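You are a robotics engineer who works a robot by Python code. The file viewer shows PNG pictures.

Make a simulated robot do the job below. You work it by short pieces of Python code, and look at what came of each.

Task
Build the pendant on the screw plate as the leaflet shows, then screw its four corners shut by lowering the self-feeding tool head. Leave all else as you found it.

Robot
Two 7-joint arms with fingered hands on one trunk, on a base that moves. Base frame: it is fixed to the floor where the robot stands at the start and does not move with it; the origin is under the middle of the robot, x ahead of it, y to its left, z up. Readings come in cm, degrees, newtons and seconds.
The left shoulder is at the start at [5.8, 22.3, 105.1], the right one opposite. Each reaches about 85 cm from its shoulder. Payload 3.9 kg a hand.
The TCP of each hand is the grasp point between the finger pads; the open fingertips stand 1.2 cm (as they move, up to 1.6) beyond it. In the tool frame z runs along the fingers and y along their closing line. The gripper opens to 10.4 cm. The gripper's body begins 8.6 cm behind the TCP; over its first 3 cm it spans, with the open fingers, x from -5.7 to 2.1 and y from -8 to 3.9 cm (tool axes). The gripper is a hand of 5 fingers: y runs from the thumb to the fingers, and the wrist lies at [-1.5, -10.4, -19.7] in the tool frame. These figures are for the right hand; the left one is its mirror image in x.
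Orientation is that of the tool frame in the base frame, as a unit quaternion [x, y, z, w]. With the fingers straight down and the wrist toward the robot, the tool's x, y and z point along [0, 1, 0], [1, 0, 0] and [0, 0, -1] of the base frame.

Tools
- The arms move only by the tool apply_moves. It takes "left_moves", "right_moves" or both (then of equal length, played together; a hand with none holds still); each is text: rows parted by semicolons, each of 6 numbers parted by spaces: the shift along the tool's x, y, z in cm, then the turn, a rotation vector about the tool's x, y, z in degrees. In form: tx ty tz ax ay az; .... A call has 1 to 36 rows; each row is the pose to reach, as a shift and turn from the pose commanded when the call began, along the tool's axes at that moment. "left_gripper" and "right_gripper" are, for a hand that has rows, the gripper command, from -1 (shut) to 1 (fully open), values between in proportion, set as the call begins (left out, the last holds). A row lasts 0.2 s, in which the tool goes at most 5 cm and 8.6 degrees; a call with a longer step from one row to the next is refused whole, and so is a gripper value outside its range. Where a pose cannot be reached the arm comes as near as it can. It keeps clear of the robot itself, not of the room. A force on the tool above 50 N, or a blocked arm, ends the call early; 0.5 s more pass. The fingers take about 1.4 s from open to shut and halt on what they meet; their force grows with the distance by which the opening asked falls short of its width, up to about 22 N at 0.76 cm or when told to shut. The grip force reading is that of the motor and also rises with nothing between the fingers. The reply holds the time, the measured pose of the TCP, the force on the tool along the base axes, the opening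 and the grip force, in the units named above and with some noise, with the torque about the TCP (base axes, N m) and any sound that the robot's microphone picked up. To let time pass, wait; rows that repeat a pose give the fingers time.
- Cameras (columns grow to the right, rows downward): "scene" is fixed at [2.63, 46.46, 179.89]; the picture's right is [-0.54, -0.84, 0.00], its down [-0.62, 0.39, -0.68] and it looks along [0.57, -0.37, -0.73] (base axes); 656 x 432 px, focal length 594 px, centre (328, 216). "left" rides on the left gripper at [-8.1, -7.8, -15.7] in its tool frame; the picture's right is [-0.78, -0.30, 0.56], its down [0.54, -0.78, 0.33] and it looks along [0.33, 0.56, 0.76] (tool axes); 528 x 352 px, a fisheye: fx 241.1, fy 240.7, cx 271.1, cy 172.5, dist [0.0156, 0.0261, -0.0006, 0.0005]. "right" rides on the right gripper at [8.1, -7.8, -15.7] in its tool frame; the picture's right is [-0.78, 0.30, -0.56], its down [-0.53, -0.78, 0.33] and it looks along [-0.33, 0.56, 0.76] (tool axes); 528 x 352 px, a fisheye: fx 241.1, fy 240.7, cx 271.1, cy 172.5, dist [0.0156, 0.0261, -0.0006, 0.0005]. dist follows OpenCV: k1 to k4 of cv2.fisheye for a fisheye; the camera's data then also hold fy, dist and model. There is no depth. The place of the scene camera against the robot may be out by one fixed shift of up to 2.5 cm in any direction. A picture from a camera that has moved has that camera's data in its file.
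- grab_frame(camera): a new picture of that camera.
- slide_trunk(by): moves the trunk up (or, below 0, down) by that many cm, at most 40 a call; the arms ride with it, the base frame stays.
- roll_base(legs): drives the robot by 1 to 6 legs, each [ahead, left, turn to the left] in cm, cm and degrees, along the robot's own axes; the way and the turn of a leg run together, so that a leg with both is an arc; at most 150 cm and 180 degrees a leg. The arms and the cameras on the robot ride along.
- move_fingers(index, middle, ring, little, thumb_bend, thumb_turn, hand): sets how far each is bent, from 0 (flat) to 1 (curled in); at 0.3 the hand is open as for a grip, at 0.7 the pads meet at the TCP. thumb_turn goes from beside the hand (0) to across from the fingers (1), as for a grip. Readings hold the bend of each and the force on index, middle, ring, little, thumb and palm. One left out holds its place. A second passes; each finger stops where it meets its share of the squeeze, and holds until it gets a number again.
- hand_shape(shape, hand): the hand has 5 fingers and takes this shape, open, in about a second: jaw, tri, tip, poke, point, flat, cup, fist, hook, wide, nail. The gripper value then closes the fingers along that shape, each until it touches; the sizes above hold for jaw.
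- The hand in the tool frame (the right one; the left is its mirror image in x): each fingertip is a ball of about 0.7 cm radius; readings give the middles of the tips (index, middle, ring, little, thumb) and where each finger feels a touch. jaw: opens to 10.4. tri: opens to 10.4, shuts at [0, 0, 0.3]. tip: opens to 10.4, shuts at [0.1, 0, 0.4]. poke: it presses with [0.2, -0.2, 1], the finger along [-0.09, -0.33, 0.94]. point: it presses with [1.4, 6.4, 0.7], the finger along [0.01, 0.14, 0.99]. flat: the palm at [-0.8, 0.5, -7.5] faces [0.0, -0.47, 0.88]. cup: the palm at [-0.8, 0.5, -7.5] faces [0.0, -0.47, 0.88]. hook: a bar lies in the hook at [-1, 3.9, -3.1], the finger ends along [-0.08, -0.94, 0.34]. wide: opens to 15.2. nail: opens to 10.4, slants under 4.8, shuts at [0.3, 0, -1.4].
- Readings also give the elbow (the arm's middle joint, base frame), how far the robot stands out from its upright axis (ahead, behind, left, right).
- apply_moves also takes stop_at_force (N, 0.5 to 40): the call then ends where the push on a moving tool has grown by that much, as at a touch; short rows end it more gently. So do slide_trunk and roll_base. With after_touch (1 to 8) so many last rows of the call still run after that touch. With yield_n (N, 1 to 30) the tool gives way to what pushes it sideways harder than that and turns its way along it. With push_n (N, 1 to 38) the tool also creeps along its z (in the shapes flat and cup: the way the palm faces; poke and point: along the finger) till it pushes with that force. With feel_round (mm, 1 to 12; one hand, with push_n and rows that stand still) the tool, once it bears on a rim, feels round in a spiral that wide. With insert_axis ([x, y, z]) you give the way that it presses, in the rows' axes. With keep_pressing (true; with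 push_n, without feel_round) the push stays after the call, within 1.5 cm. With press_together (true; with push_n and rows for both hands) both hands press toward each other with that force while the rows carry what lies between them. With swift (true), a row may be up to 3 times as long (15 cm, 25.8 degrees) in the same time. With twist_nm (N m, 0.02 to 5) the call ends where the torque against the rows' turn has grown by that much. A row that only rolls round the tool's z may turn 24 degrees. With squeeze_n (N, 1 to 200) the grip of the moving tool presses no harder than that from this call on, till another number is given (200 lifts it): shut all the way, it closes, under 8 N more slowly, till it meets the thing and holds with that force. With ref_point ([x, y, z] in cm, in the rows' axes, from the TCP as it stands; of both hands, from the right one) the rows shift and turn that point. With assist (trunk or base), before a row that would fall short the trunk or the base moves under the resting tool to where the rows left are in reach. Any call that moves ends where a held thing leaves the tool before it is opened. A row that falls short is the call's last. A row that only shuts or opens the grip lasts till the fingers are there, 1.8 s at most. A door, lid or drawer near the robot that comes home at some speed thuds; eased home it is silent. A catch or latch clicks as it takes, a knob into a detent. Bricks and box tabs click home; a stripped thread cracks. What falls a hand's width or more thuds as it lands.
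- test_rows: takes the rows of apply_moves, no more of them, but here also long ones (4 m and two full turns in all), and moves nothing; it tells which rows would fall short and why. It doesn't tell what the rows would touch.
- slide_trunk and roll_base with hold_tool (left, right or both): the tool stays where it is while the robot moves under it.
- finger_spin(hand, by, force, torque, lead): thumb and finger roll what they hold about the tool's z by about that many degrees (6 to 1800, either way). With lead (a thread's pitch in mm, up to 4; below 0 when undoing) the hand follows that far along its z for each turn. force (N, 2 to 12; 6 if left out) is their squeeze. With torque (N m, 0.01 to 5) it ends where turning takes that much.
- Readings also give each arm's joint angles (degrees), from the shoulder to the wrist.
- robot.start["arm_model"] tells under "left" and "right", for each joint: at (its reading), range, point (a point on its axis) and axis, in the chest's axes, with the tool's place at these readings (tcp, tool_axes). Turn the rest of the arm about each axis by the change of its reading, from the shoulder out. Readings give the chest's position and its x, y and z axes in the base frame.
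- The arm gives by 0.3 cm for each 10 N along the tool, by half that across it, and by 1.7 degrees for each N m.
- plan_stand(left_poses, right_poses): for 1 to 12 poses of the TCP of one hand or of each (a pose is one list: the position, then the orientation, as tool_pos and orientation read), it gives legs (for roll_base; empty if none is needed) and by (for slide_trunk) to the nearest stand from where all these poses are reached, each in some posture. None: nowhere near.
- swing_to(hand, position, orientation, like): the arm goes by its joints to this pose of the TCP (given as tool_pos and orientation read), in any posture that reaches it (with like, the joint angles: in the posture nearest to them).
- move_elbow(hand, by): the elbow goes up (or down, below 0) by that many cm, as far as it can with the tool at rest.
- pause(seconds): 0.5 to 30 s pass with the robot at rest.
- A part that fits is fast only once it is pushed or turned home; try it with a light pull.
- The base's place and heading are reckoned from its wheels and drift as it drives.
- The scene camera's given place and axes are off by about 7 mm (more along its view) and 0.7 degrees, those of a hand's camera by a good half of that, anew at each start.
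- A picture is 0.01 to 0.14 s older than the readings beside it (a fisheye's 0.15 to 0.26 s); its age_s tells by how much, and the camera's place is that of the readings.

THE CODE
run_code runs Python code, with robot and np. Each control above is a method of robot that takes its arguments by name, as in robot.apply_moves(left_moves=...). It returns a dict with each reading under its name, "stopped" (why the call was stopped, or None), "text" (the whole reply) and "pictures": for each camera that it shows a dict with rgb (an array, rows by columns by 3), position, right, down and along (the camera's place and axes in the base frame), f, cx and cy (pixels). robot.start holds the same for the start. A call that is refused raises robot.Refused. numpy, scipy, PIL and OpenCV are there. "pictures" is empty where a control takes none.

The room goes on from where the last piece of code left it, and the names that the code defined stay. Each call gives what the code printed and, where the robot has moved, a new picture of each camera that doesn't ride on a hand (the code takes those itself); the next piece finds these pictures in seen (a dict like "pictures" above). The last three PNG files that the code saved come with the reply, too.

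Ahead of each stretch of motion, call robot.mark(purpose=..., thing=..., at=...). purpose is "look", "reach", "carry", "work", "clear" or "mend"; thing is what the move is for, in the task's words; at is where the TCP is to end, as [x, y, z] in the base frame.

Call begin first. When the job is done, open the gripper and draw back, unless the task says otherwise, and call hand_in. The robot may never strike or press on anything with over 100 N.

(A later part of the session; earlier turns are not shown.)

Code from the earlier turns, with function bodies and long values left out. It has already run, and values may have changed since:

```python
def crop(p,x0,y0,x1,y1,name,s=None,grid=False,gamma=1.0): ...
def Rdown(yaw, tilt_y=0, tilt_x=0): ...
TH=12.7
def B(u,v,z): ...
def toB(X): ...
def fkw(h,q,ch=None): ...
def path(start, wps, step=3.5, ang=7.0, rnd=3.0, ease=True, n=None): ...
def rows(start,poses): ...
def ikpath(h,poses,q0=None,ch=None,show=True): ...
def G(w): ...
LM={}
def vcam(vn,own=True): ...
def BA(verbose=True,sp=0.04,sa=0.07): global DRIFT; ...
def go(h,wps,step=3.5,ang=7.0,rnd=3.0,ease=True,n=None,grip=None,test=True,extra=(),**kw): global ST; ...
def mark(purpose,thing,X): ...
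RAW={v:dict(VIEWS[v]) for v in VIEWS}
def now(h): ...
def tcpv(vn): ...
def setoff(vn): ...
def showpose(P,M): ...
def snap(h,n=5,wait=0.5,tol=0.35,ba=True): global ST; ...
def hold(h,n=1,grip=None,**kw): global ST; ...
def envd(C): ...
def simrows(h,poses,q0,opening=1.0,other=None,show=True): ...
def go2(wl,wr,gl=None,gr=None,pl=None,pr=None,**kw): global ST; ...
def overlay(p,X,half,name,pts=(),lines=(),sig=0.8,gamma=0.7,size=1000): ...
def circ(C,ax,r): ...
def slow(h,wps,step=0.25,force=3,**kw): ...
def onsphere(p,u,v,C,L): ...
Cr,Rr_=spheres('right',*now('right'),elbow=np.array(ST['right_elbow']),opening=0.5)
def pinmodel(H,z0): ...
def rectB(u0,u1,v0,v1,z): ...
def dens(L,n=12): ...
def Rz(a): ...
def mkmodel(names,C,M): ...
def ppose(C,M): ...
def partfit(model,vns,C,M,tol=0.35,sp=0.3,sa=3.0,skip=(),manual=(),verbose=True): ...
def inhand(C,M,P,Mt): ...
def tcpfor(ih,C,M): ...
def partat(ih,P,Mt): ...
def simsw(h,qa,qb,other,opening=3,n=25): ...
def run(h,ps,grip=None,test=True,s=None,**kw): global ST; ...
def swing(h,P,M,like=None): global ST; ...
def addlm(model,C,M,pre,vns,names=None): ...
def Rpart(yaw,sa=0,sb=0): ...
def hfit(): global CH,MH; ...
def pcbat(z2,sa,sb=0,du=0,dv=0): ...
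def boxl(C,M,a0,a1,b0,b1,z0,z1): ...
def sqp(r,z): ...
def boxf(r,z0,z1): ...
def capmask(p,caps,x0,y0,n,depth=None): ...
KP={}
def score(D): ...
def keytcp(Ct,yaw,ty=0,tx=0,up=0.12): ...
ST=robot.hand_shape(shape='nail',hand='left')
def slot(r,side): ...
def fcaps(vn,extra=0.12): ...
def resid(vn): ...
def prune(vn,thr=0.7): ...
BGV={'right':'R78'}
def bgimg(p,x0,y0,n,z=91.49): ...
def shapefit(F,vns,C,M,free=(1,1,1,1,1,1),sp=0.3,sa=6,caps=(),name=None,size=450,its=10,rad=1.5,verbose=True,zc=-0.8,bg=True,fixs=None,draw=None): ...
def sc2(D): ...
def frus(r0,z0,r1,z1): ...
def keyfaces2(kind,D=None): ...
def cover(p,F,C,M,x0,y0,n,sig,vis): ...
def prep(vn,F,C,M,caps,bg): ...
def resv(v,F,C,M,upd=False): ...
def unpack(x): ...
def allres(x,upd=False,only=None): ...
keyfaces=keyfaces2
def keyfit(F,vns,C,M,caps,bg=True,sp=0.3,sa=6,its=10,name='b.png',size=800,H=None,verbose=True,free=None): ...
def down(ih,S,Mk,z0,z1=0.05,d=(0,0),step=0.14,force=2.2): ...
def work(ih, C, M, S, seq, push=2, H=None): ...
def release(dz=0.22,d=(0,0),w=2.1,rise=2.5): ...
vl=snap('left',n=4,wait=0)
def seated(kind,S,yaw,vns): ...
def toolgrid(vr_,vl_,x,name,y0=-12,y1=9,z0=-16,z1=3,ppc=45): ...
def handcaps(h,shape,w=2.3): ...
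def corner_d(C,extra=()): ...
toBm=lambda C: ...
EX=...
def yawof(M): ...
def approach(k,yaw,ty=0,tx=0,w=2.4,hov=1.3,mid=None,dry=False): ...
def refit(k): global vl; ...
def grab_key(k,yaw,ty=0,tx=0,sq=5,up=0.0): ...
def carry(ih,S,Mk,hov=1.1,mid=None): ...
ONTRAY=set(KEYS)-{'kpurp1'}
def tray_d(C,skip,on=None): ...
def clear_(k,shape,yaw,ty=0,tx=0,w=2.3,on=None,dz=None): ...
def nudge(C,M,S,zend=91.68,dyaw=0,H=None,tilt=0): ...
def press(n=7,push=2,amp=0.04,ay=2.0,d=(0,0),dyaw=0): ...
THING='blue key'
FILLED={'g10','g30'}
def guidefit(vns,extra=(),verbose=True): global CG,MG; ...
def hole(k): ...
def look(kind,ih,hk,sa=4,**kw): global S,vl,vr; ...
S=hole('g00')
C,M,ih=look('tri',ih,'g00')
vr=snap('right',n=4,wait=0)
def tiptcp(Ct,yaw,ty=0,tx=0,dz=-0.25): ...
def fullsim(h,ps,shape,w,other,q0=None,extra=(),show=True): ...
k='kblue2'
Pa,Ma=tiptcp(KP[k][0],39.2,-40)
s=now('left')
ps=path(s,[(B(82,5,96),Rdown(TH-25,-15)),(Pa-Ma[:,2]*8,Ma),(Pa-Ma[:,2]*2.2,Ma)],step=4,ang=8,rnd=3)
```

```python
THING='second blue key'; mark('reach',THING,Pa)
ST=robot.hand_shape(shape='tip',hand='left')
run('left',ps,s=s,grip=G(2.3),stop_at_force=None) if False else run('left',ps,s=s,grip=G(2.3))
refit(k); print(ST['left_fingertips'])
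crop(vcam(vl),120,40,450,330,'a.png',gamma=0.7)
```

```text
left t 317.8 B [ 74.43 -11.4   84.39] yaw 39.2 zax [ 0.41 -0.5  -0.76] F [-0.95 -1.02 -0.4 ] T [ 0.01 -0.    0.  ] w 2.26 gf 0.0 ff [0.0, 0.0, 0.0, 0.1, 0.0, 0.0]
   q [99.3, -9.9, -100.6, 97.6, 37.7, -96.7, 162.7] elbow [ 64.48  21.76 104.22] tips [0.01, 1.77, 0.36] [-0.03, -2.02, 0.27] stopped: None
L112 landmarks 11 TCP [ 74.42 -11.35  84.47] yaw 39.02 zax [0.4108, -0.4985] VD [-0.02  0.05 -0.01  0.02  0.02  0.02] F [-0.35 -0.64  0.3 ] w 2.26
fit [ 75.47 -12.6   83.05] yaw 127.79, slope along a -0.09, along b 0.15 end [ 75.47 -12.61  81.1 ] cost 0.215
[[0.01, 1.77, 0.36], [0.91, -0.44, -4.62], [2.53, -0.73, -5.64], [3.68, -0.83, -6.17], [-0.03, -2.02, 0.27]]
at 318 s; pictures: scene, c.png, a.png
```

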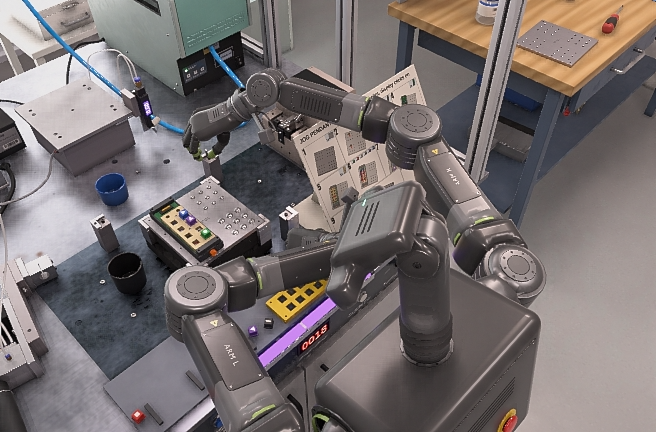

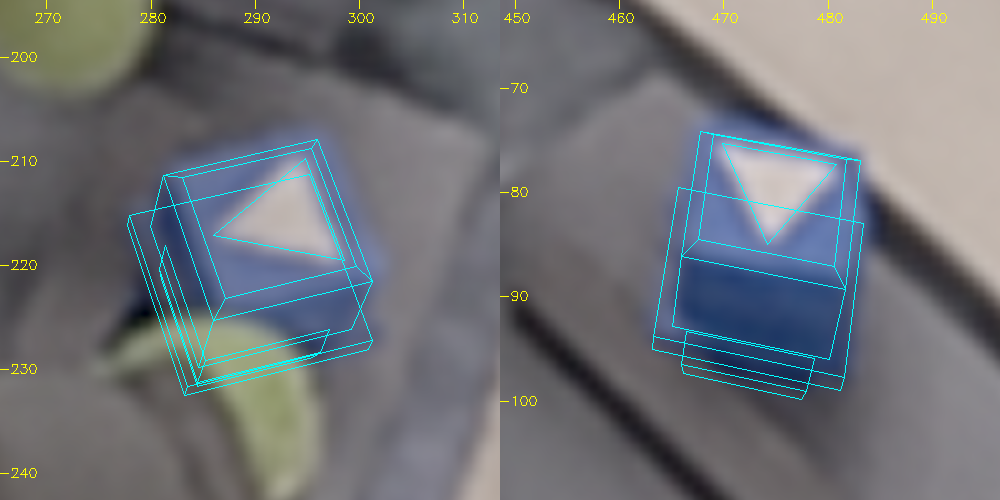

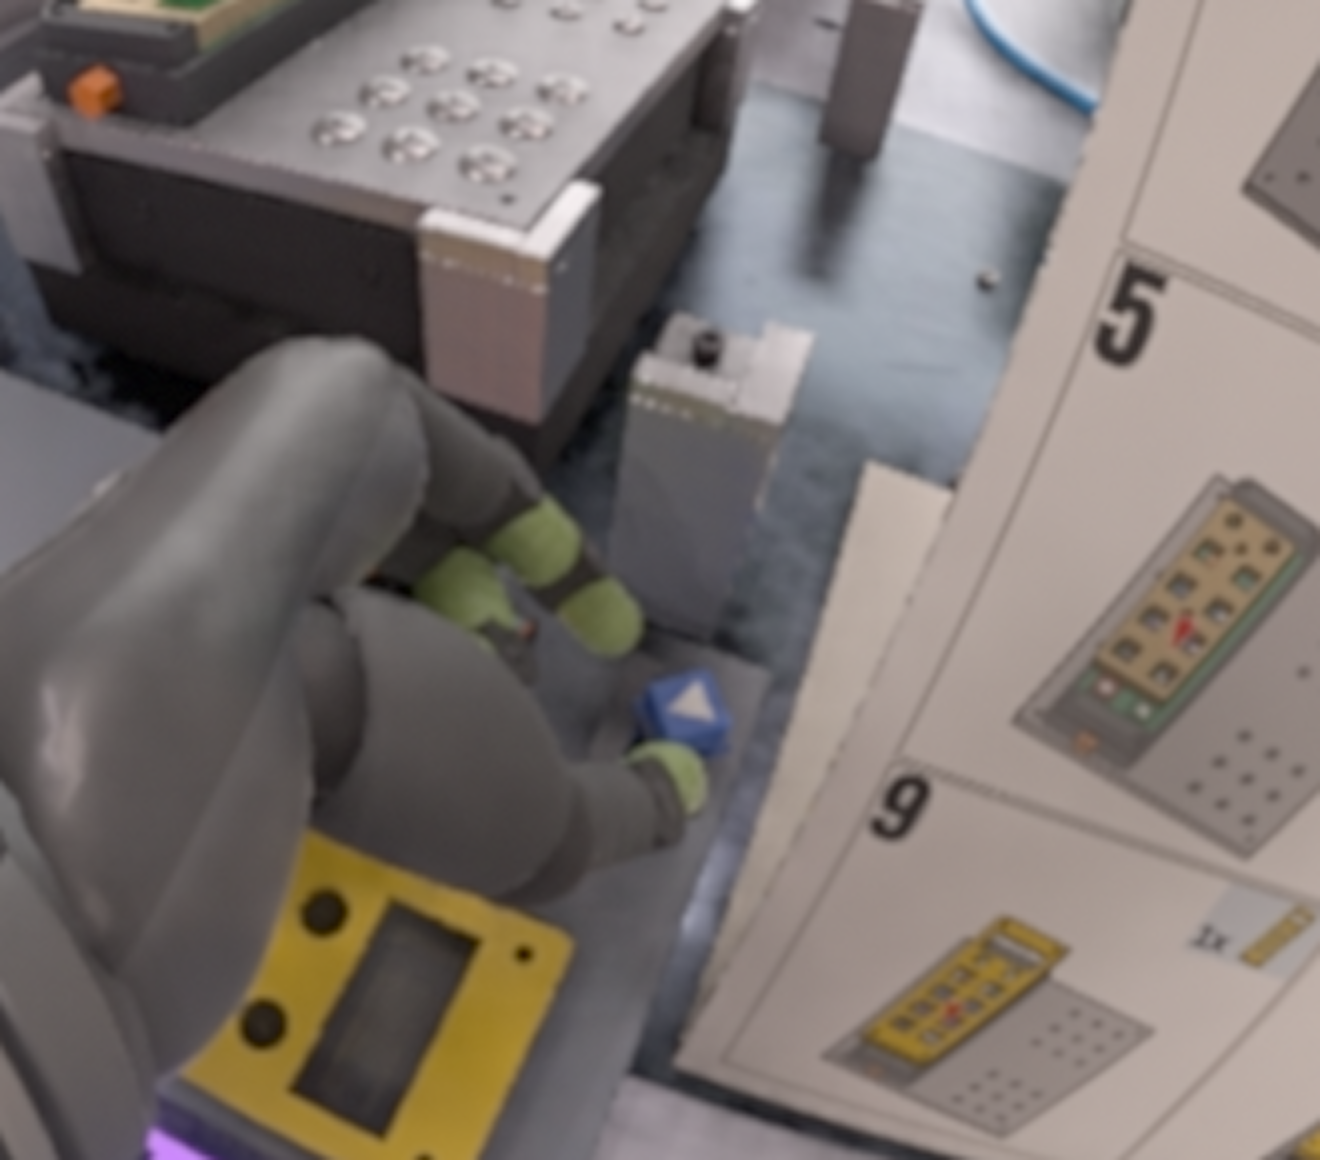

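```python
def fcaps(vn,extra=0.12):
    st=RAW[vn]['st']; h=RAW[vn]['cam']; P,M=tcpv(vn); t=np.array(st[h+'_fingertips']); s=1 if h=='left' else -1
    i0=P+M@t[0]; t0=P+M@t[4]
    if st[h+'_shape']=='nail': return [(i0,i0+M@np.array([-.25*s,1.7,-0.5]),0.68+extra),(t0,t0+M@np.array([0,-2.2,-1.0]),0.82+extra)]
    return [(i0,i0+M@np.array([-.2*s,0.9,-1.5]),0.68+extra),(t0,t0+M@np.array([0,-1.05,-2.1]),0.84+extra),(t0+M@np.array([0,-1.05,-2.1]),t0+M@np.array([0,-1.9,-5.5]),0.95+extra)]
Pa,Ma=tiptcp(KP[k][0],38.6,-40,dz=-0.3)
go('left',[(Pa,Ma)],step=0.6,rnd=0.1,stop_at_force=3); hold('left',1,grip=-1,squeeze_n=5); LM[k]['gone']=True; ONTRAY.discard(k)
s=now('left'); P,M=s; print(showpose(P,M),ST['left_fingertips'],ST.get('left_touch'))
x,Mi=inhand(KP[k][0],Rz(TH+128.6),P,M); t=np.array(ST['left_fingertips']); x[1]=(t[0,1]+t[4,1])/2; ih=(x,Mi); print(x)
LM['Gg01']['gone']=True; YG=TH-0.2; S=hole('g01'); Mk=Rz(YG+90)
Pt,Mt=tcpfor(ih,S+[0,0,1.1],Mk); print(showpose(Pt,Mt))
ps=path(s,[(P+[0,0,1.2],M),(P-M[:,2]*7+[0,0,2.5],M),(B(80,3,96),Rdown(TH+20,-40)),(Pt+[0,0,2.4],Mt),(Pt+[0,0,0.6],Mt)],step=3.2,ang=7,rnd=2)+[(Pt+[0,0,0.25],Mt),(Pt,Mt)]
fullsim('left',ps,'tip',1.2,(Cr,Rr_),extra=list(EX.values())+[((82.5,4.7,0),(100,10.7,92.75))])
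print(robot.test_rows(left_moves=rows(s,ps))['text'].split('\n')[0])
```

```text
left t 319.9 B [ 75.4  -12.48  83.03] yaw 38.4 zax [ 0.4  -0.5  -0.77] F [0.31 0.03 0.3 ] T [0.02 0.03 0.01] w 2.26 gf 0.1 ff [0.0, 0.1, 0.0, 0.0, 0.1, 0.0]
   q [91.0, -10.2, -95.6, 93.7, 29.7, -98.1, 155.2] elbow [64.16 21.41 99.56] tips [0.01, 1.77, 0.36] [-0.03, -2.02, 0.27] stopped: None
["left joints allow a turn about the tool's z of: [360.0, -50.0]"]
left t 321.2 B [ 75.37 -12.47  83.02] yaw 38.4 zax [ 0.4  -0.5  -0.77] F [-0.23  0.36 -0.2 ] T [-0.04 -0.01  0.01] w 1.32 gf 5.2 ff [4.7, 0.0, 0.1, 0.0, 4.6, 0.1]
   q [91.0, -10.2, -95.7, 93.8, 29.7, -98.1, 155.2] elbow [64.16 21.41 99.56] tips [-0.1, 1.35, 0.4] [0.0, -1.19, 0.21] stopped: None
[ 75.29 -12.46  83.  ] yaw 38.47 zax [0.399, -0.5039] [[-0.1, 1.35, 0.4], [0.81, -0.23, -5.29], [2.54, -0.72, -6.1], [3.59, -0.81, -6.71], [0.0, -1.19, 0.21]] [[-0.07, 0.77, 0.28], None, None, None, [-0.06, -0.7, 0.29]]
[-0.2   0.08  0.11]
[92.94  9.25 93.78] yaw -0.33 zax [-0.0048, -0.6427]
0 [ 75.2 -12.3  84.2] [ 92  -9 -94  95  31 -99 155] 0.0 [ 1.3  1.3  4.1  2.   2.7  5.6  2.1  1.9  2.5 12.4] other 5.4
2 [73.2 -9.8 89.2] [  96   -6  -89  104   35 -106  154] 0.0 [ 3.5  3.4  5.4  7.   6.1  8.6  5.   5.9  6.8 12.6] other 6.0
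4 [74.5 -5.8 92.2] [  99    4  -85  112   38 -101  148] 0.0 [ 7.6  4.7  4.8 10.   9.4 12.2  8.7  8.7  8.2  9.2] other 10.1
6 [77.5 -1.  94.3] [100  17 -83 116  41 -90 136] 0.0 [12.5  8.1  4.3 12.1 12.5 16.9 13.4 11.7 10.3  4.9] other 12.5
8 [81.   3.4 96. ] [100  28 -80 114  47 -76 121] 0.0 [17.  12.6  5.6 13.8 15.7 21.5 18.6 15.7 13.7  2.5] other 14.0
10 [86.4  6.1 96.1] [ 99  33 -79 102  57 -61 100] 0.0 [20.7 15.5  5.7 15.1 19.4 24.3 23.  19.1 17.1  2.2] other 13.2
12 [91.8  8.7 96.1] [ 99  32 -78  85  74 -51  73] 0.0 [24.9 19.7  5.7 17.8 23.8 27.1 28.  23.5 21.5  2.2] other 11.5
14 [92.9  9.3 94.4] [ 97  32 -78  81  77 -48  66] 0.0 [26.3 20.3  4.  17.1 24.1 27.7 28.4 23.7 21.7  0.5] other 11.7
16 [92.9  9.3 93.8] [ 96  32 -78  82  76 -48  66] 0.0 [26.4 20.1  3.4 16.8 23.8 27.7 28.2 23.4 21.4 -0.1] other 11.9
every row is in reach
at 321 s; pictures: scene
```

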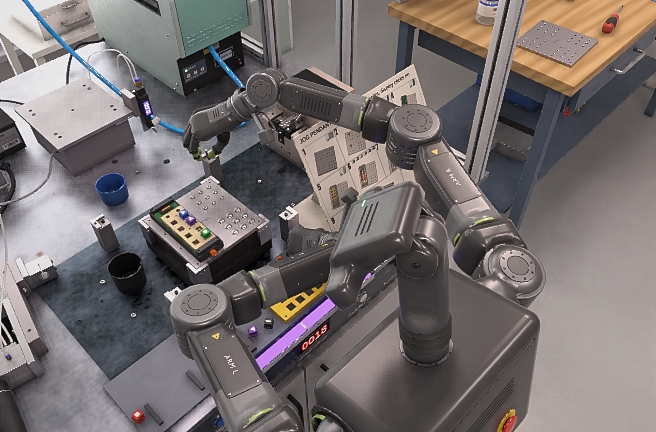

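```python
mark('carry',THING,Pt-[0,0,1.1]); run('left',ps,s=s)
C,M,ih=look('tri',ih,'g01')
```

```text
left t 325.8 B [92.96  9.36 93.77] yaw 0.2 zax [ 0.   -0.64 -0.77] F [-0.39  0.09 -0.4 ] T [-0.02 -0.02  0.01] w 1.33 gf 4.7 ff [4.6, 0.2, 0.2, 0.0, 4.8, 0.0]
   q [95.6, 31.5, -76.9, 82.6, 74.2, -49.0, 67.7] elbow [ 61.82  44.75 103.23] tips [-0.1, 1.35, 0.4] [0.0, -1.19, 0.21] stopped: None
L113 landmarks 10 TCP [92.88  9.39 93.81] yaw 0.05 zax [-0.0008, -0.6414] VD [-0.07  0.06 -0.04  0.03 -0.02 -0.05] F [-0.09 -0.39 -0.3 ] w 1.33
R114 landmarks 10 TCP [100.63  -5.54  96.16] yaw 63.43 zax [0.3392, 0.0605] VD [ 0.01 -0.02  0.03 -0.01 -0.03  0.02] F [-0.06  0.63 -0.2 ] w 1.15
[0.03, -0.41, 0.13] [4.8, 0.1, 0.0, 0.0, 4.6, 0.0] [-0.1, 1.35, 0.4] [0.0, -1.19, 0.21]
fit [92.96  9.2  93.97] yaw 88.78, slope along a -0.14, along b -0.91 end [92.99  9.19 92.02] cost 0.164
target [93.01  9.04 92.73] in hand [-0.25  0.08  0.  ]
at 326 s; pictures: scene, b.png
```

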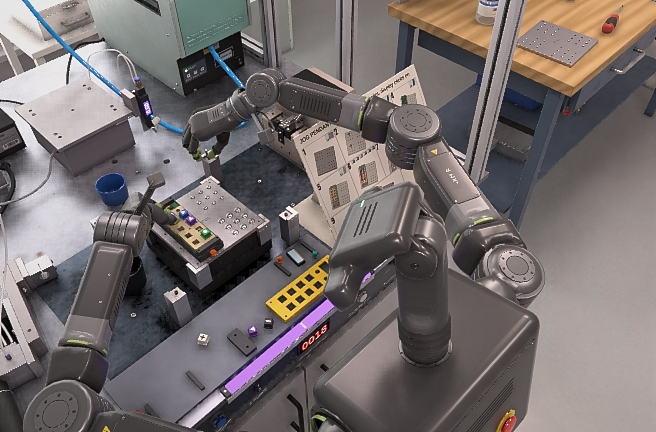

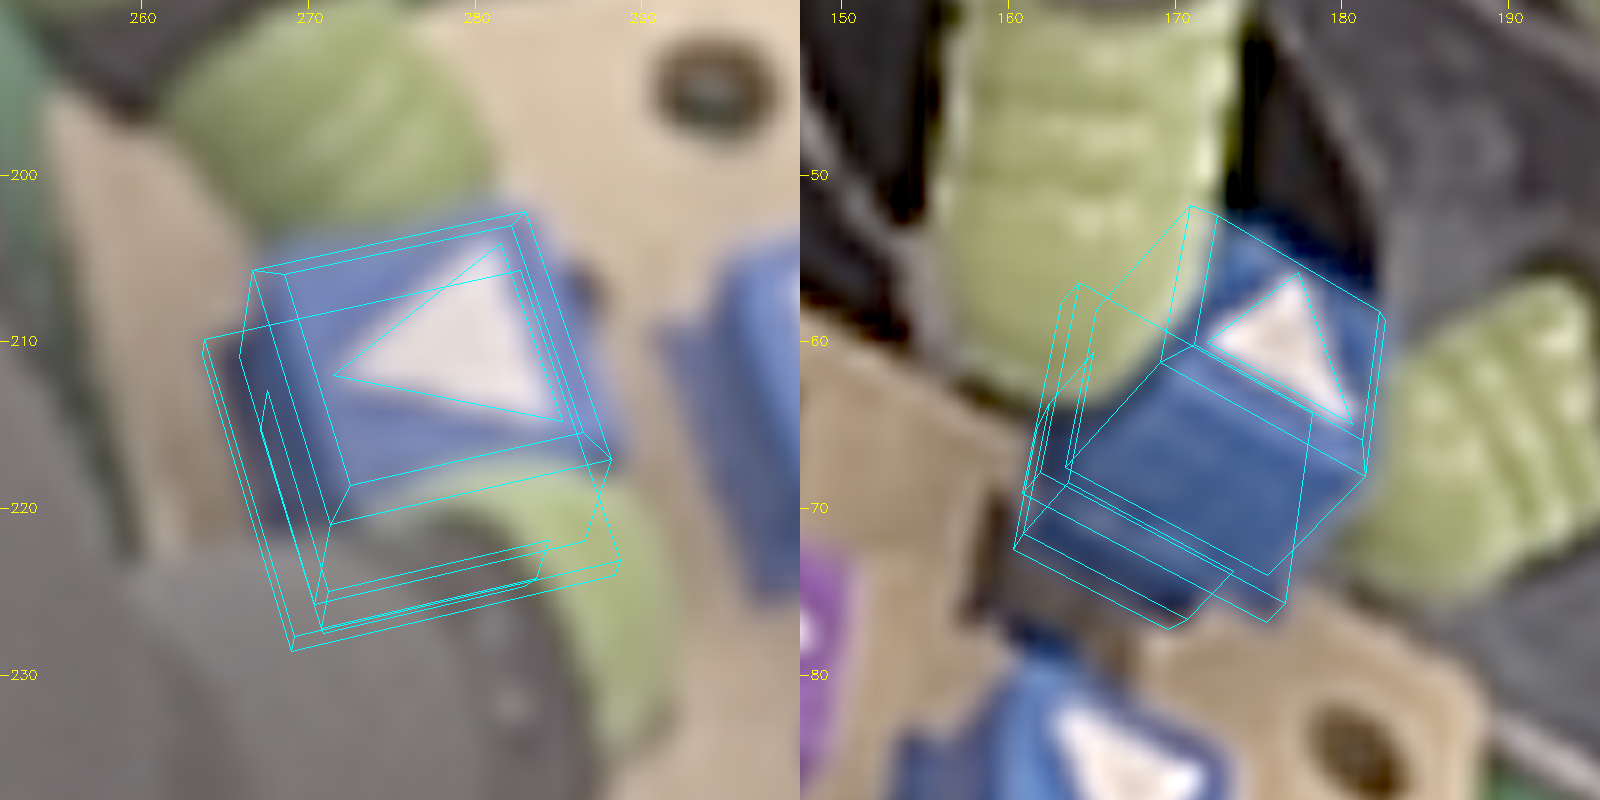

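```python
nudge(C,M,S,dyaw=0.5)
C,M,ih=look('tri',ih,'g01')
```

```text
nudge [ 0.02 -0.15 -0.34]
left t 327.2 B [92.94  9.24 93.31] yaw 0.1 zax [-0.   -0.64 -0.77] F [-0.97 -0.19  0.1 ] T [ 0.    0.01 -0.01] w 1.33 gf 5.1 ff [4.7, 0.0, 0.0, 0.2, 4.7, 0.0]
   q [95.2, 31.3, -77.0, 82.5, 73.8, -48.6, 67.8] elbow [ 61.68  44.6  102.75] tips [-0.1, 1.35, 0.4] [0.0, -1.19, 0.21] stopped: None
L115 landmarks 11 TCP [92.91  9.24 93.47] yaw 0.05 zax [-0.0011, -0.6415] VD [-0.03  0.03 -0.02  0.02 -0.01 -0.02] F [ 0.57 -0.64 -0.8 ] w 1.33
R116 landmarks 10 TCP [100.63  -5.56  96.17] yaw 63.43 zax [0.3391, 0.0605] VD [ 0.02 -0.01  0.02 -0.02 -0.02  0.02] F [0.12 0.08 0.  ] w 1.15
[0.09, 0.13, -0.27] [4.7, 0.0, 0.0, 0.0, 4.6, 0.0] [-0.1, 1.35, 0.4] [0.0, -1.19, 0.21]
fit [93.01  9.05 93.61] yaw 89.51, slope along a 0.44, along b -0.62 end [93.03  9.06 91.66] cost 0.194
target [93.02  9.04 92.74] in hand [-0.24  0.1   0.01]
at 328 s; pictures: scene, b.png
```

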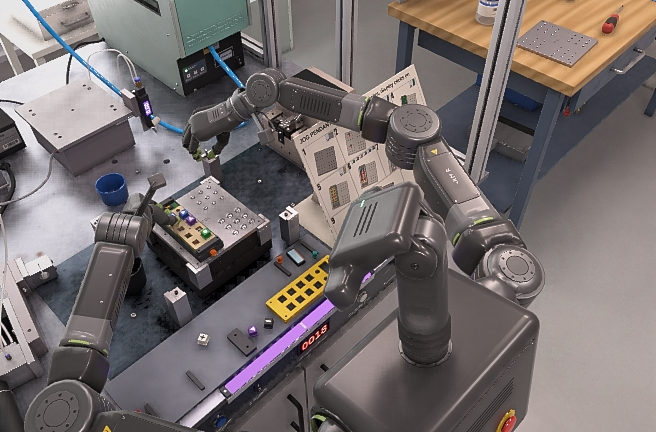

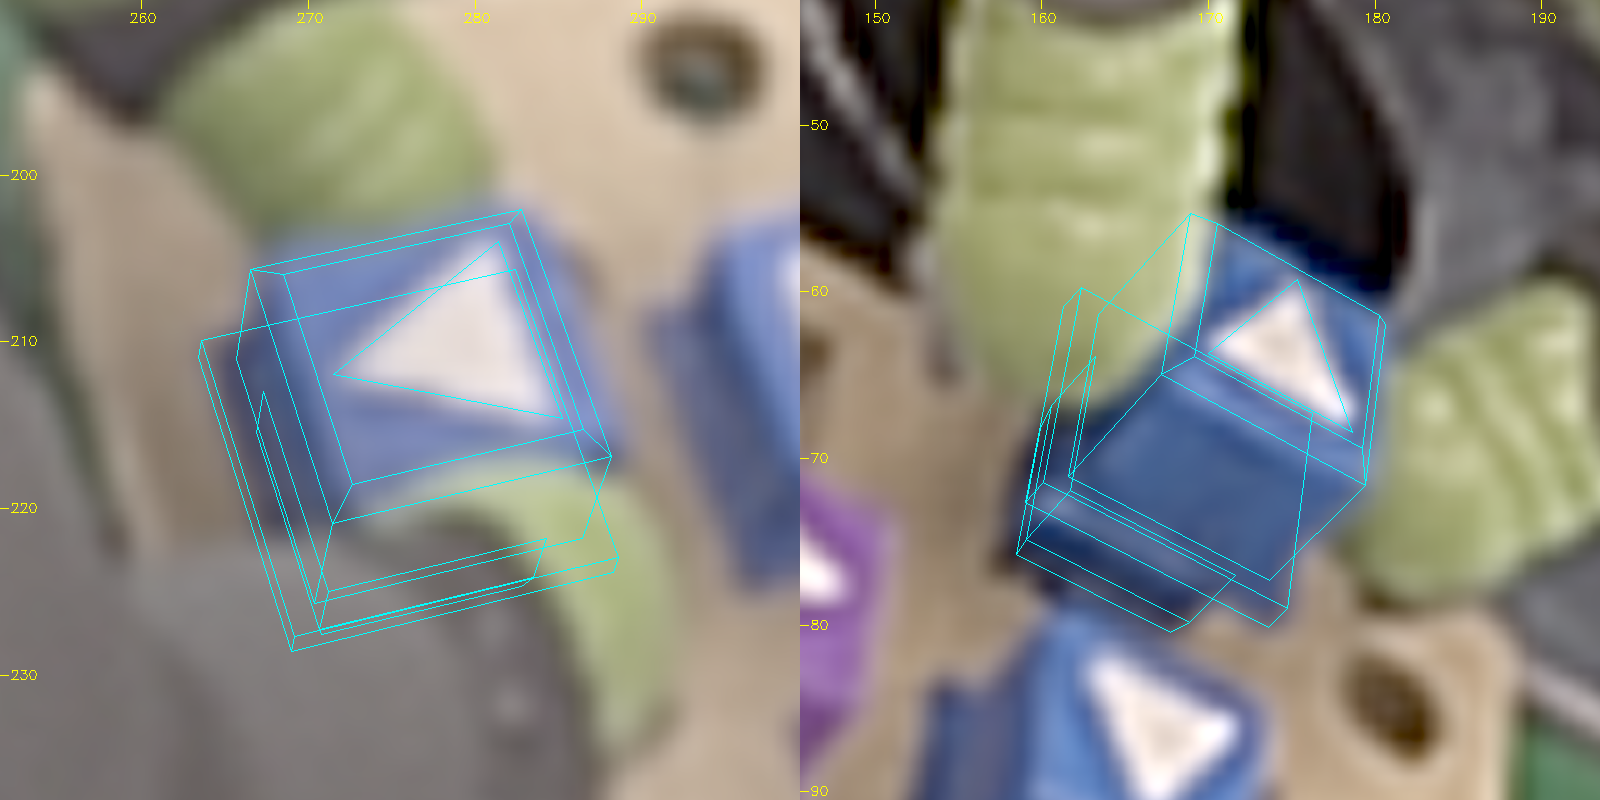

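```python
P,Mt=now('left'); mark('work',THING,P-[0,0,0.75])
slow('left',[(P+B(0,-0.01,-0.75),Mt)],step=0.13,force=2.5)
C,M,ih=look('tri',ih,'g01')
```

```text
left t 329.5 B [92.88  9.18 92.78] yaw 0.2 zax [ 0.   -0.64 -0.77] F [-0.02  0.82  0.9 ] T [0.01 0.01 0.01] w 1.33 gf 5.0 ff [4.7, 0.0, 0.0, 0.1, 5.3, 0.1]
   q [94.5, 31.4, -77.1, 82.8, 73.0, -48.0, 68.1] elbow [ 61.99  44.63 102.51] tips [-0.1, 1.35, 0.4] [-0.08, -1.17, 0.31] stopped: None
["left joints allow a turn about the tool's z of: [90.0, -90.0]"]
L117 landmarks 10 TCP [92.91  9.2  92.73] yaw 0.06 zax [-0.0015, -0.6418] VD [-0.07 -0.03  0.01  0.02 -0.01 -0.04] F [ 0.84  0.53 -0.2 ] w 1.33
R118 landmarks 9 TCP [100.64  -5.56  96.18] yaw 63.42 zax [0.339, 0.0604] VD [ 0.03 -0.01  0.03 -0.01 -0.02  0.01] F [-0.33  0.79  0.2 ] w 1.15
[0.02, 0.42, 0.25] [4.8, 0.0, 0.1, 0.0, 5.3, 0.0] [-0.1, 1.35, 0.4] [-0.08, -1.17, 0.31]
fit [93.    9.   92.89] yaw 92.08, slope along a 8.95, along b -2.83 end [93.08  9.31 90.96] cost 0.212
target [92.98  9.04 92.75] in hand [-0.26  0.09  0.01]
at 330 s; pictures: scene, b.png
```

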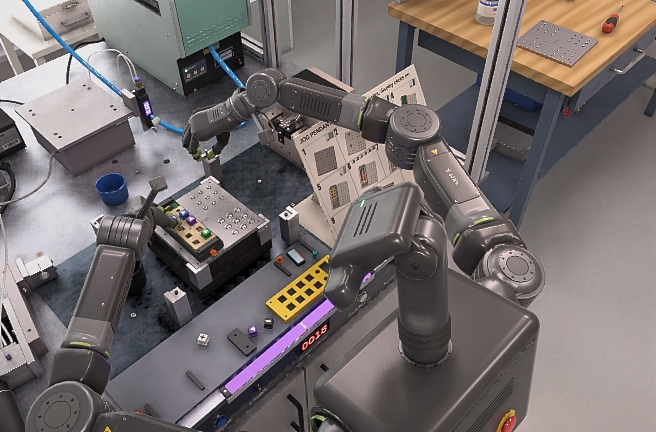

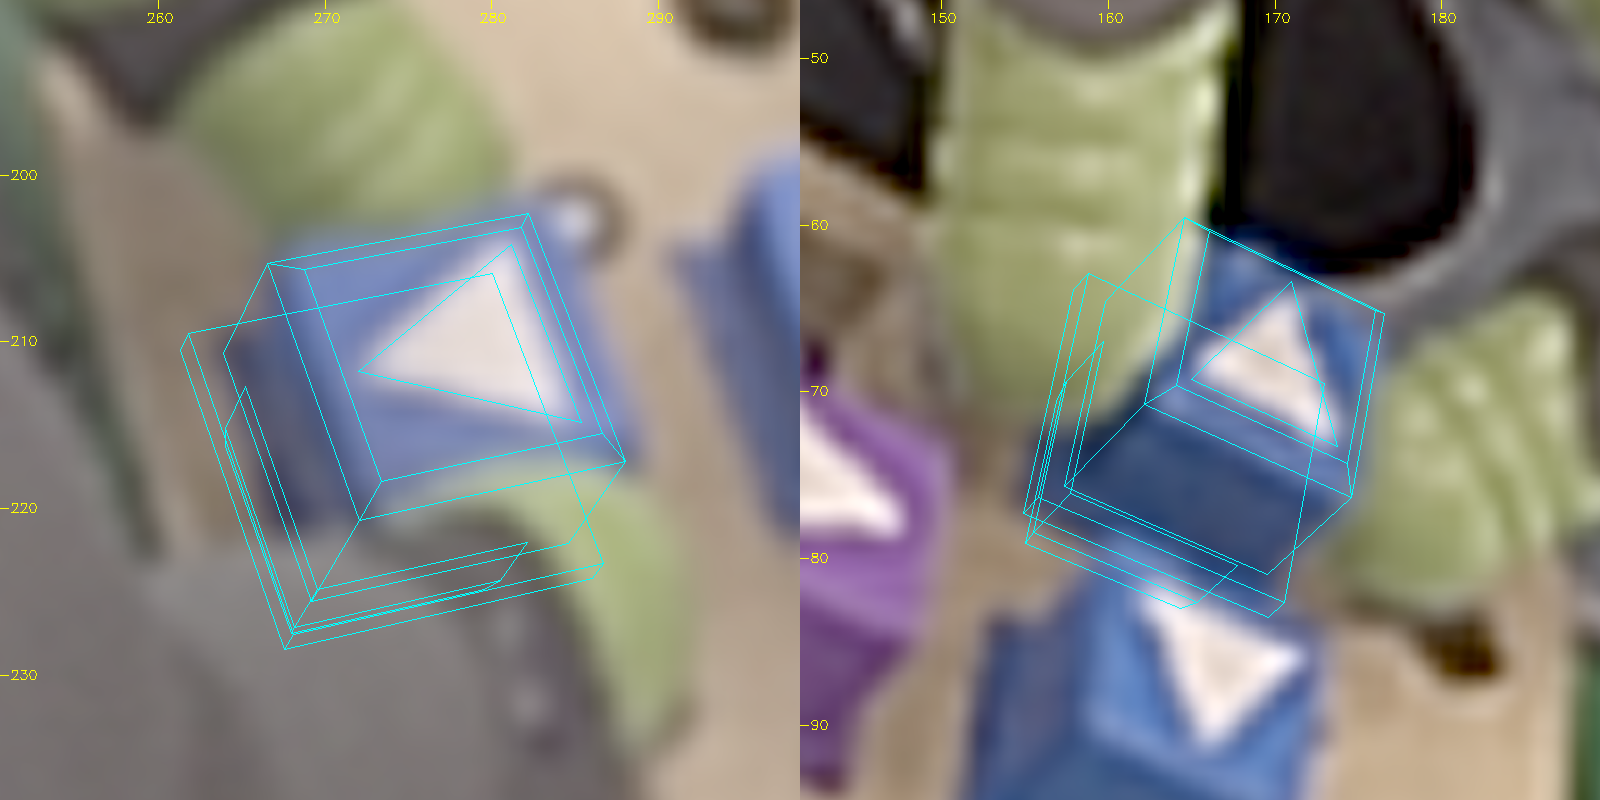

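```python
release(dz=0,rise=4.5); FILLED.add('g01')
k='kblack'; THING='black key'; mark('reach',THING,keytcp(KP[k][0],-51.3)[0])
ST=robot.hand_shape(shape='nail',hand='left')
vr=snap('right',n=4,wait=0); seated('tri',S,90,[vr]); BGV['right']=vr
crop(vcam(vr),60,0,240,140,'a.png',gamma=0.6)
LM['Gg21']['gone']=True
print(clear_(k,'nail',-51.3,0,-4,w=2.2))
approach(k,-51.3,tx=-4,w=2.2); refit(k); print(ST['left_fingertips'])
```

```text
left t 332.1 B [92.96  9.23 97.18] yaw 0.1 zax [-0.   -0.64 -0.77] F [-0.71  0.47 -0.2 ] T [-0.04  0.02 -0.01] w 2.21 gf 0.0 ff [0.0, 0.0, 0.1, 0.0, 0.0, 0.1]
   q [98.8, 30.8, -75.9, 81.4, 76.8, -52.0, 66.9] elbow [ 61.96  44.5  104.64] tips [-0.03, 1.65, 0.46] [0.01, -1.8, 0.32] stopped: None
R119 landmarks 10 TCP [100.65  -5.57  96.17] yaw 63.42 zax [0.3387, 0.0606] VD [ 0.04  0.    0.03 -0.01 -0.   -0.  ] F [ 0.29 -0.07 -0.1 ] w 1.15
fit [92.97  8.99 92.83] yaw 90.91, slope along a 2.44, along b -1.88 end [93.03  9.07 90.88] cost 0.258
{'cover': 0.48}
env -2.9 (sphere 0, row 11) other 10.6 ikerr 0.01
left t 340.6 B [66.19  7.66 82.92] yaw -51.1 zax [ 0.04 -0.06 -1.  ] F [-0.54 -0.59 -0.4 ] T [0.   0.   0.01] w 2.22 gf 0.1 ff [0.0, 0.0, 0.1, 0.1, 0.0, 0.0]
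   q [94.9, 38.6, -90.9, 131.7, 53.7, -60.2, 50.9] elbow [ 59.15  48.42 102.57] tips [-0.29, 1.75, -1.33] [-0.22, -1.93, -1.53] stopped: None
L120 landmarks 16 TCP [66.11  7.69 83.02] yaw -51.12 zax [0.0417, -0.0625] VD [ 0.02  0.01 -0.04  0.02 -0.02 -0.03] F [-0.94 -0.09 -0.2 ] w 2.22
fit [66.08  8.03 83.05] yaw 39.82, slope along a -0.29, along b 0.07 end [66.07  8.03 81.1 ] cost 0.174
[[-0.29, 1.75, -1.33], [0.89, -0.38, -4.66], [2.58, -0.72, -5.45], [3.63, -0.85, -6.2], [-0.22, -1.93, -1.53]]
at 341 s; pictures: scene, b.png, a.png, c.png
```

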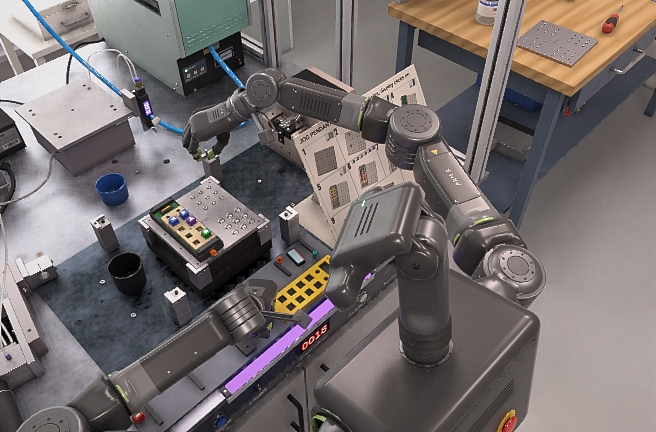

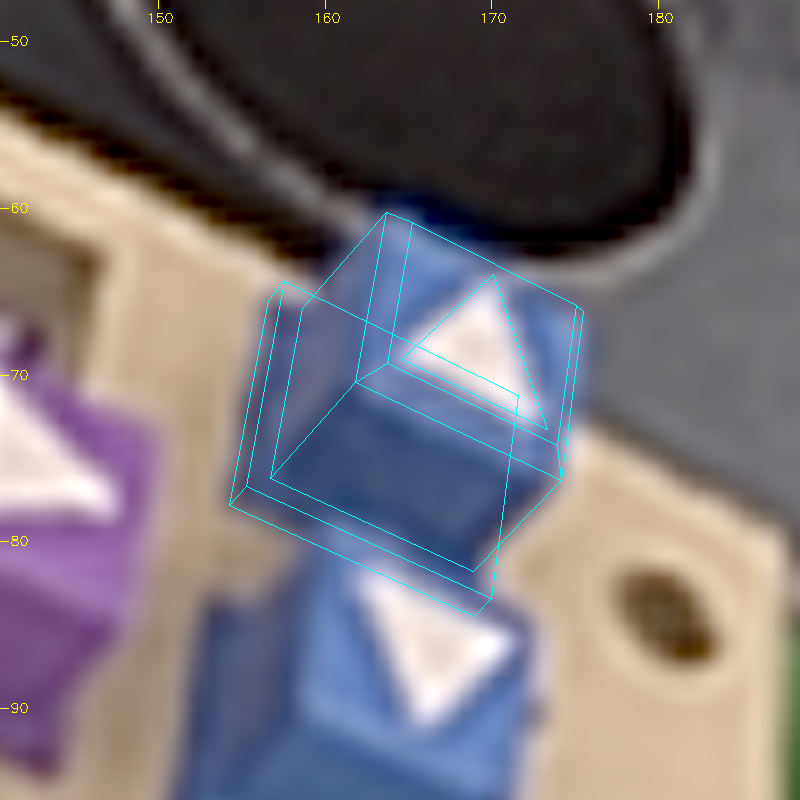

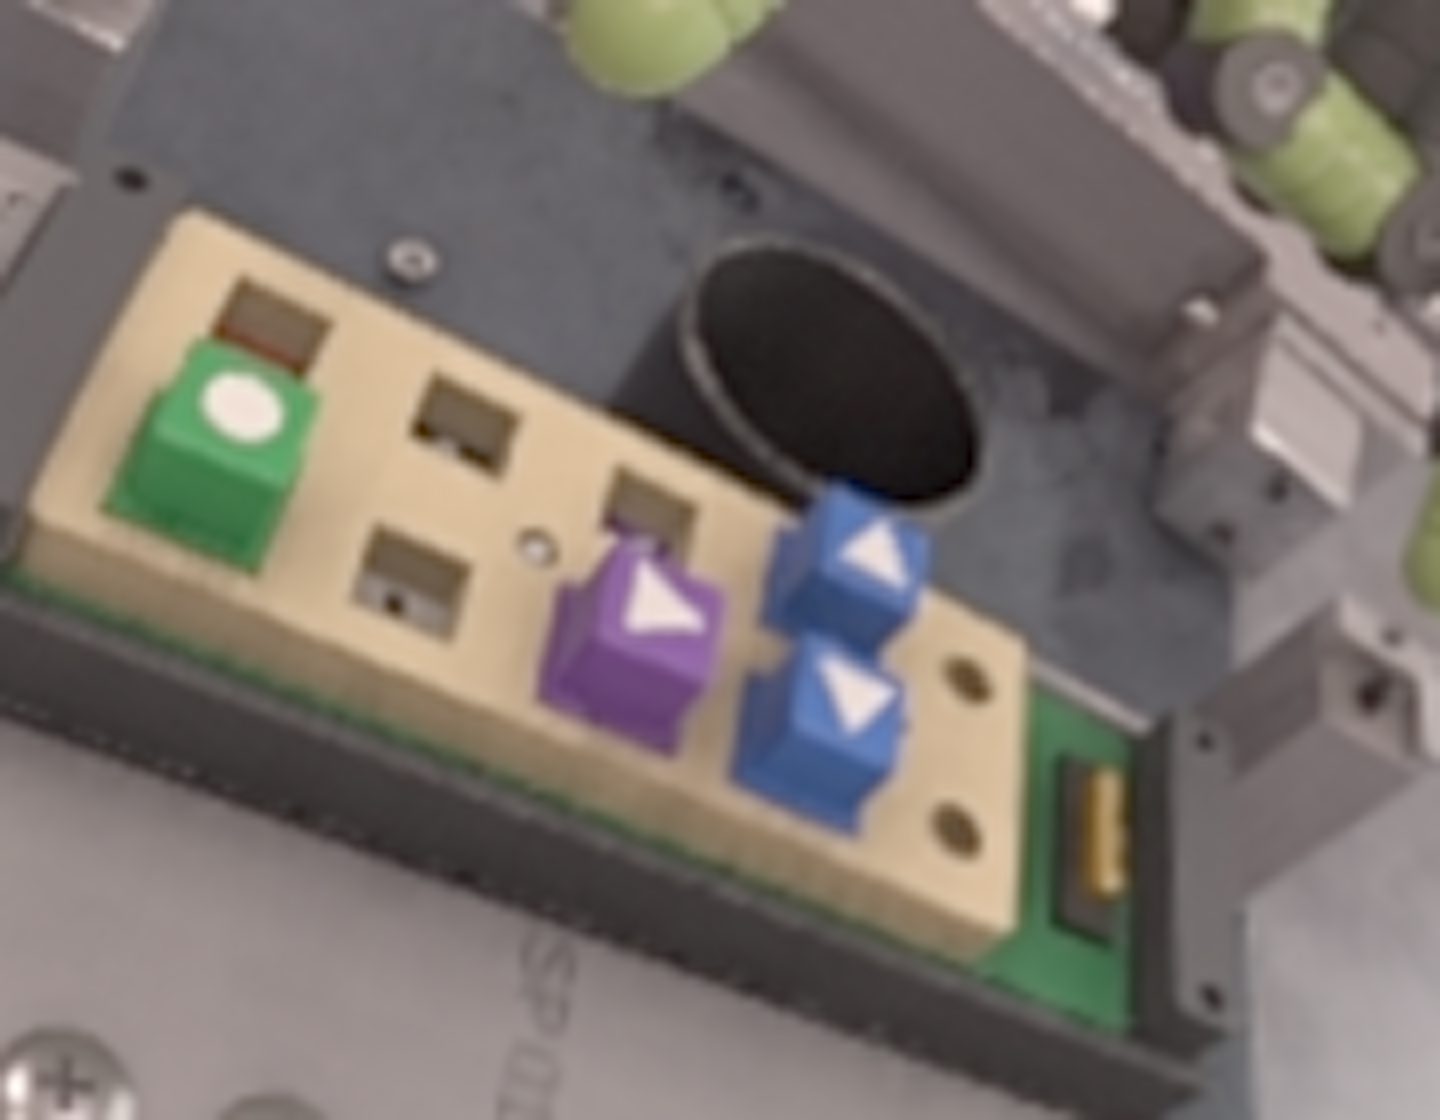

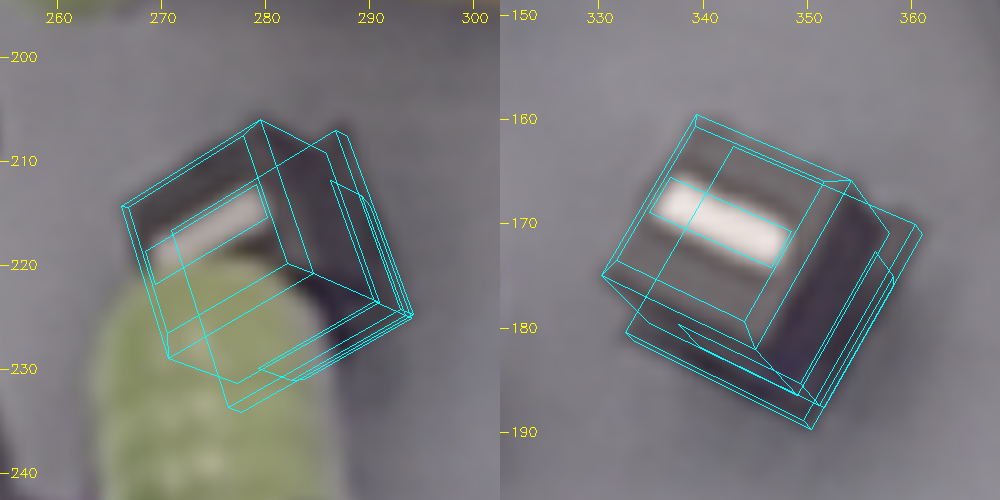

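```python
ih=grab_key(k,-50.8,tx=-4); ONTRAY.discard(k); print(ih[0])
guidefit([vr]); S=hole('g21'); Mk=Rz(YG+90); carry(ih,S,Mk)
C,M,ih=look('bar',ih,'g21')
```

```text
left t 342.4 B [66.34  8.1  81.51] yaw -50.7 zax [ 0.04 -0.05 -1.  ] F [ 0.17 -0.14 -0.6 ] T [0.03 0.04 0.02] w 2.22 gf 0.0 ff [0.1, 0.0, 0.0, 0.0, 0.0, 0.1]
   q [93.3, 38.9, -91.9, 131.1, 51.7, -60.0, 50.7] elbow [ 59.2   48.63 101.76] tips [-0.29, 1.75, -1.33] [-0.22, -1.93, -1.53] stopped: None
["left joints allow a turn about the tool's z of: [220.0, -110.0]"]
left t 343.7 B [66.37  8.12 81.53] yaw -50.7 zax [ 0.04 -0.05 -1.  ] F [0.36 0.23 0.1 ] T [ 0.04 -0.02  0.02] w 1.06 gf 5.6 ff [4.1, 0.0, 0.1, 0.0, 4.2, 0.0]
   q [93.3, 38.9, -91.9, 131.1, 51.7, -60.0, 50.7] elbow [ 59.2   48.63 101.76] tips [-0.42, 1.23, -1.29] [-0.32, -1.37, -1.48] stopped: None
[-0.42, 1.23, -1.29] [-0.32, -1.37, -1.48] [[-0.28, 0.7, -1.36], None, None, None, [-0.34, -0.77, -1.27]]
[-0.24 -0.07 -1.49]
guide [91.27  7.76 91.49] -0.14 [('R119', 'g20', 0.1), ('R119', 'g21', 0.1), ('R119', 'gr0', 0.1), ('R119', 'gr1', 0.1)]
env -2.6 (sphere 0, row 0) other 6.1 ikerr 0.02
left t 347.4 B [88.19  9.32 92.28] yaw -0.8 zax [ 0.07  0.   -1.  ] F [ 0.59 -0.54 -0.6 ] T [-0.04 -0.    0.  ] w 1.02 gf 4.9 ff [5.1, 0.0, 0.0, 0.0, 5.0, 0.1]
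   q [108.4, 19.7, -89.5, 89.0, 59.0, -79.2, 71.7] elbow [ 63.89  38.75 109.18] tips [-0.26, 1.18, -1.27] [-0.32, -1.37, -1.48] stopped: None
L121 landmarks 7 TCP [88.29  9.31 92.38] yaw -0.80 zax [0.0712, 0.0022] VD [-0.01 -0.09  0.05 -0.03  0.03  0.02] F [-0.24 -1.07 -1.  ] w 1.02
R122 landmarks 9 TCP [100.65  -5.61  96.17] yaw 63.42 zax [0.3388, 0.0607] VD [ 0.04 -0.    0.03 -0.01 -0.01 -0.  ] F [ 0.91 -0.51  0.3 ] w 1.15
[-0.2, -0.14, 0.03] [5.1, 0.0, 0.1, 0.0, 5.0, 0.0] [-0.26, 1.18, -1.27] [-0.32, -1.37, -1.48]
fit [88.09  8.87 93.88] yaw 91.65, slope along a 2.00, along b -3.23 end [88.2   8.94 91.93] cost 0.182
target [87.98  9.05 92.74] in hand [-0.43 -0.09 -1.52]
at 348 s; pictures: scene, b.png
```

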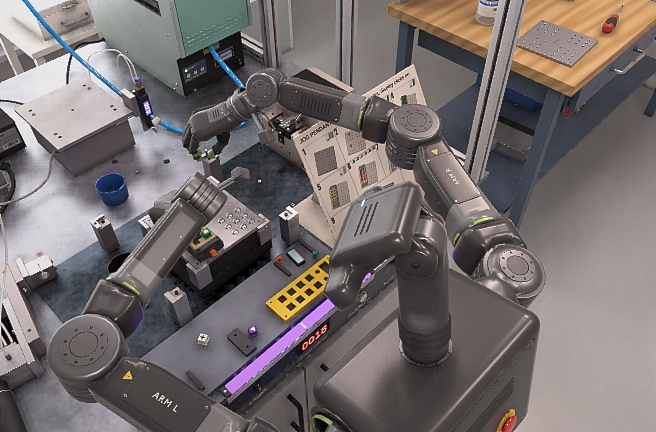

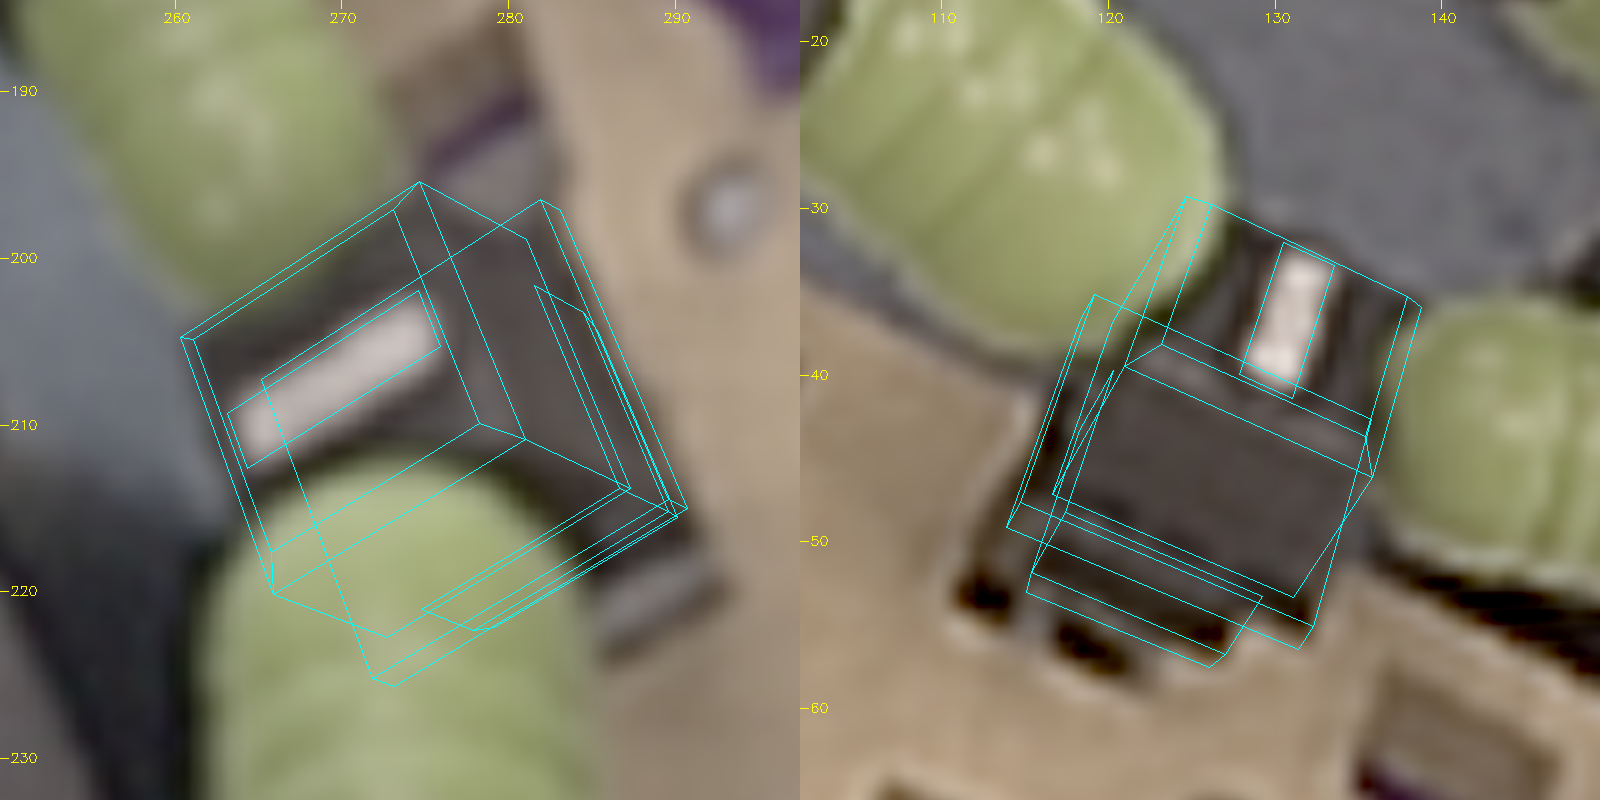

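```python
nudge(C,M,S,dyaw=-0.8,tilt=0.75)
C,M,ih=look('bar',ih,'g21')
```

```text
nudge [-0.22  0.11 -0.25]
left t 348.6 B [87.9   9.31 92.23] yaw -1.6 zax [ 0.03 -0.03 -1.  ] F [-0.34 -0.13  1.2 ] T [-0.04 -0.    0.  ] w 0.99 gf 5.2 ff [4.9, 0.0, 0.0, 0.0, 4.9, 0.0]
   q [107.6, 20.6, -88.3, 88.4, 61.6, -78.3, 69.6] elbow [ 63.7   39.15 108.89] tips [-0.26, 1.18, -1.27] [-0.32, -1.37, -1.48] stopped: None
L123 landmarks 7 TCP [87.99  9.41 92.12] yaw -1.62 zax [0.0289, -0.0261] VD [ 0.02  0.01  0.07  0.02  0.   -0.02] F [ 0.05 -0.22  0.2 ] w 0.96
R124 landmarks 9 TCP [100.65  -5.61  96.17] yaw 63.43 zax [0.3388, 0.0608] VD [ 0.04 -0.    0.03 -0.01 -0.01  0.01] F [0.04 0.2  0.  ] w 1.15
[0.12, 0.23, -0.11] [4.6, 0.0, 0.0, 0.0, 4.6, 0.1] [-0.32, 1.15, -1.35] [-0.17, -1.39, -1.55]
fit [87.86  9.11 93.54] yaw 87.64, slope along a -3.06, along b 0.99 end [87.82  9.01 91.6 ] cost 0.177
target [87.99  9.07 92.73] in hand [-0.34 -0.08 -1.42]
at 349 s; pictures: scene, b.png
```

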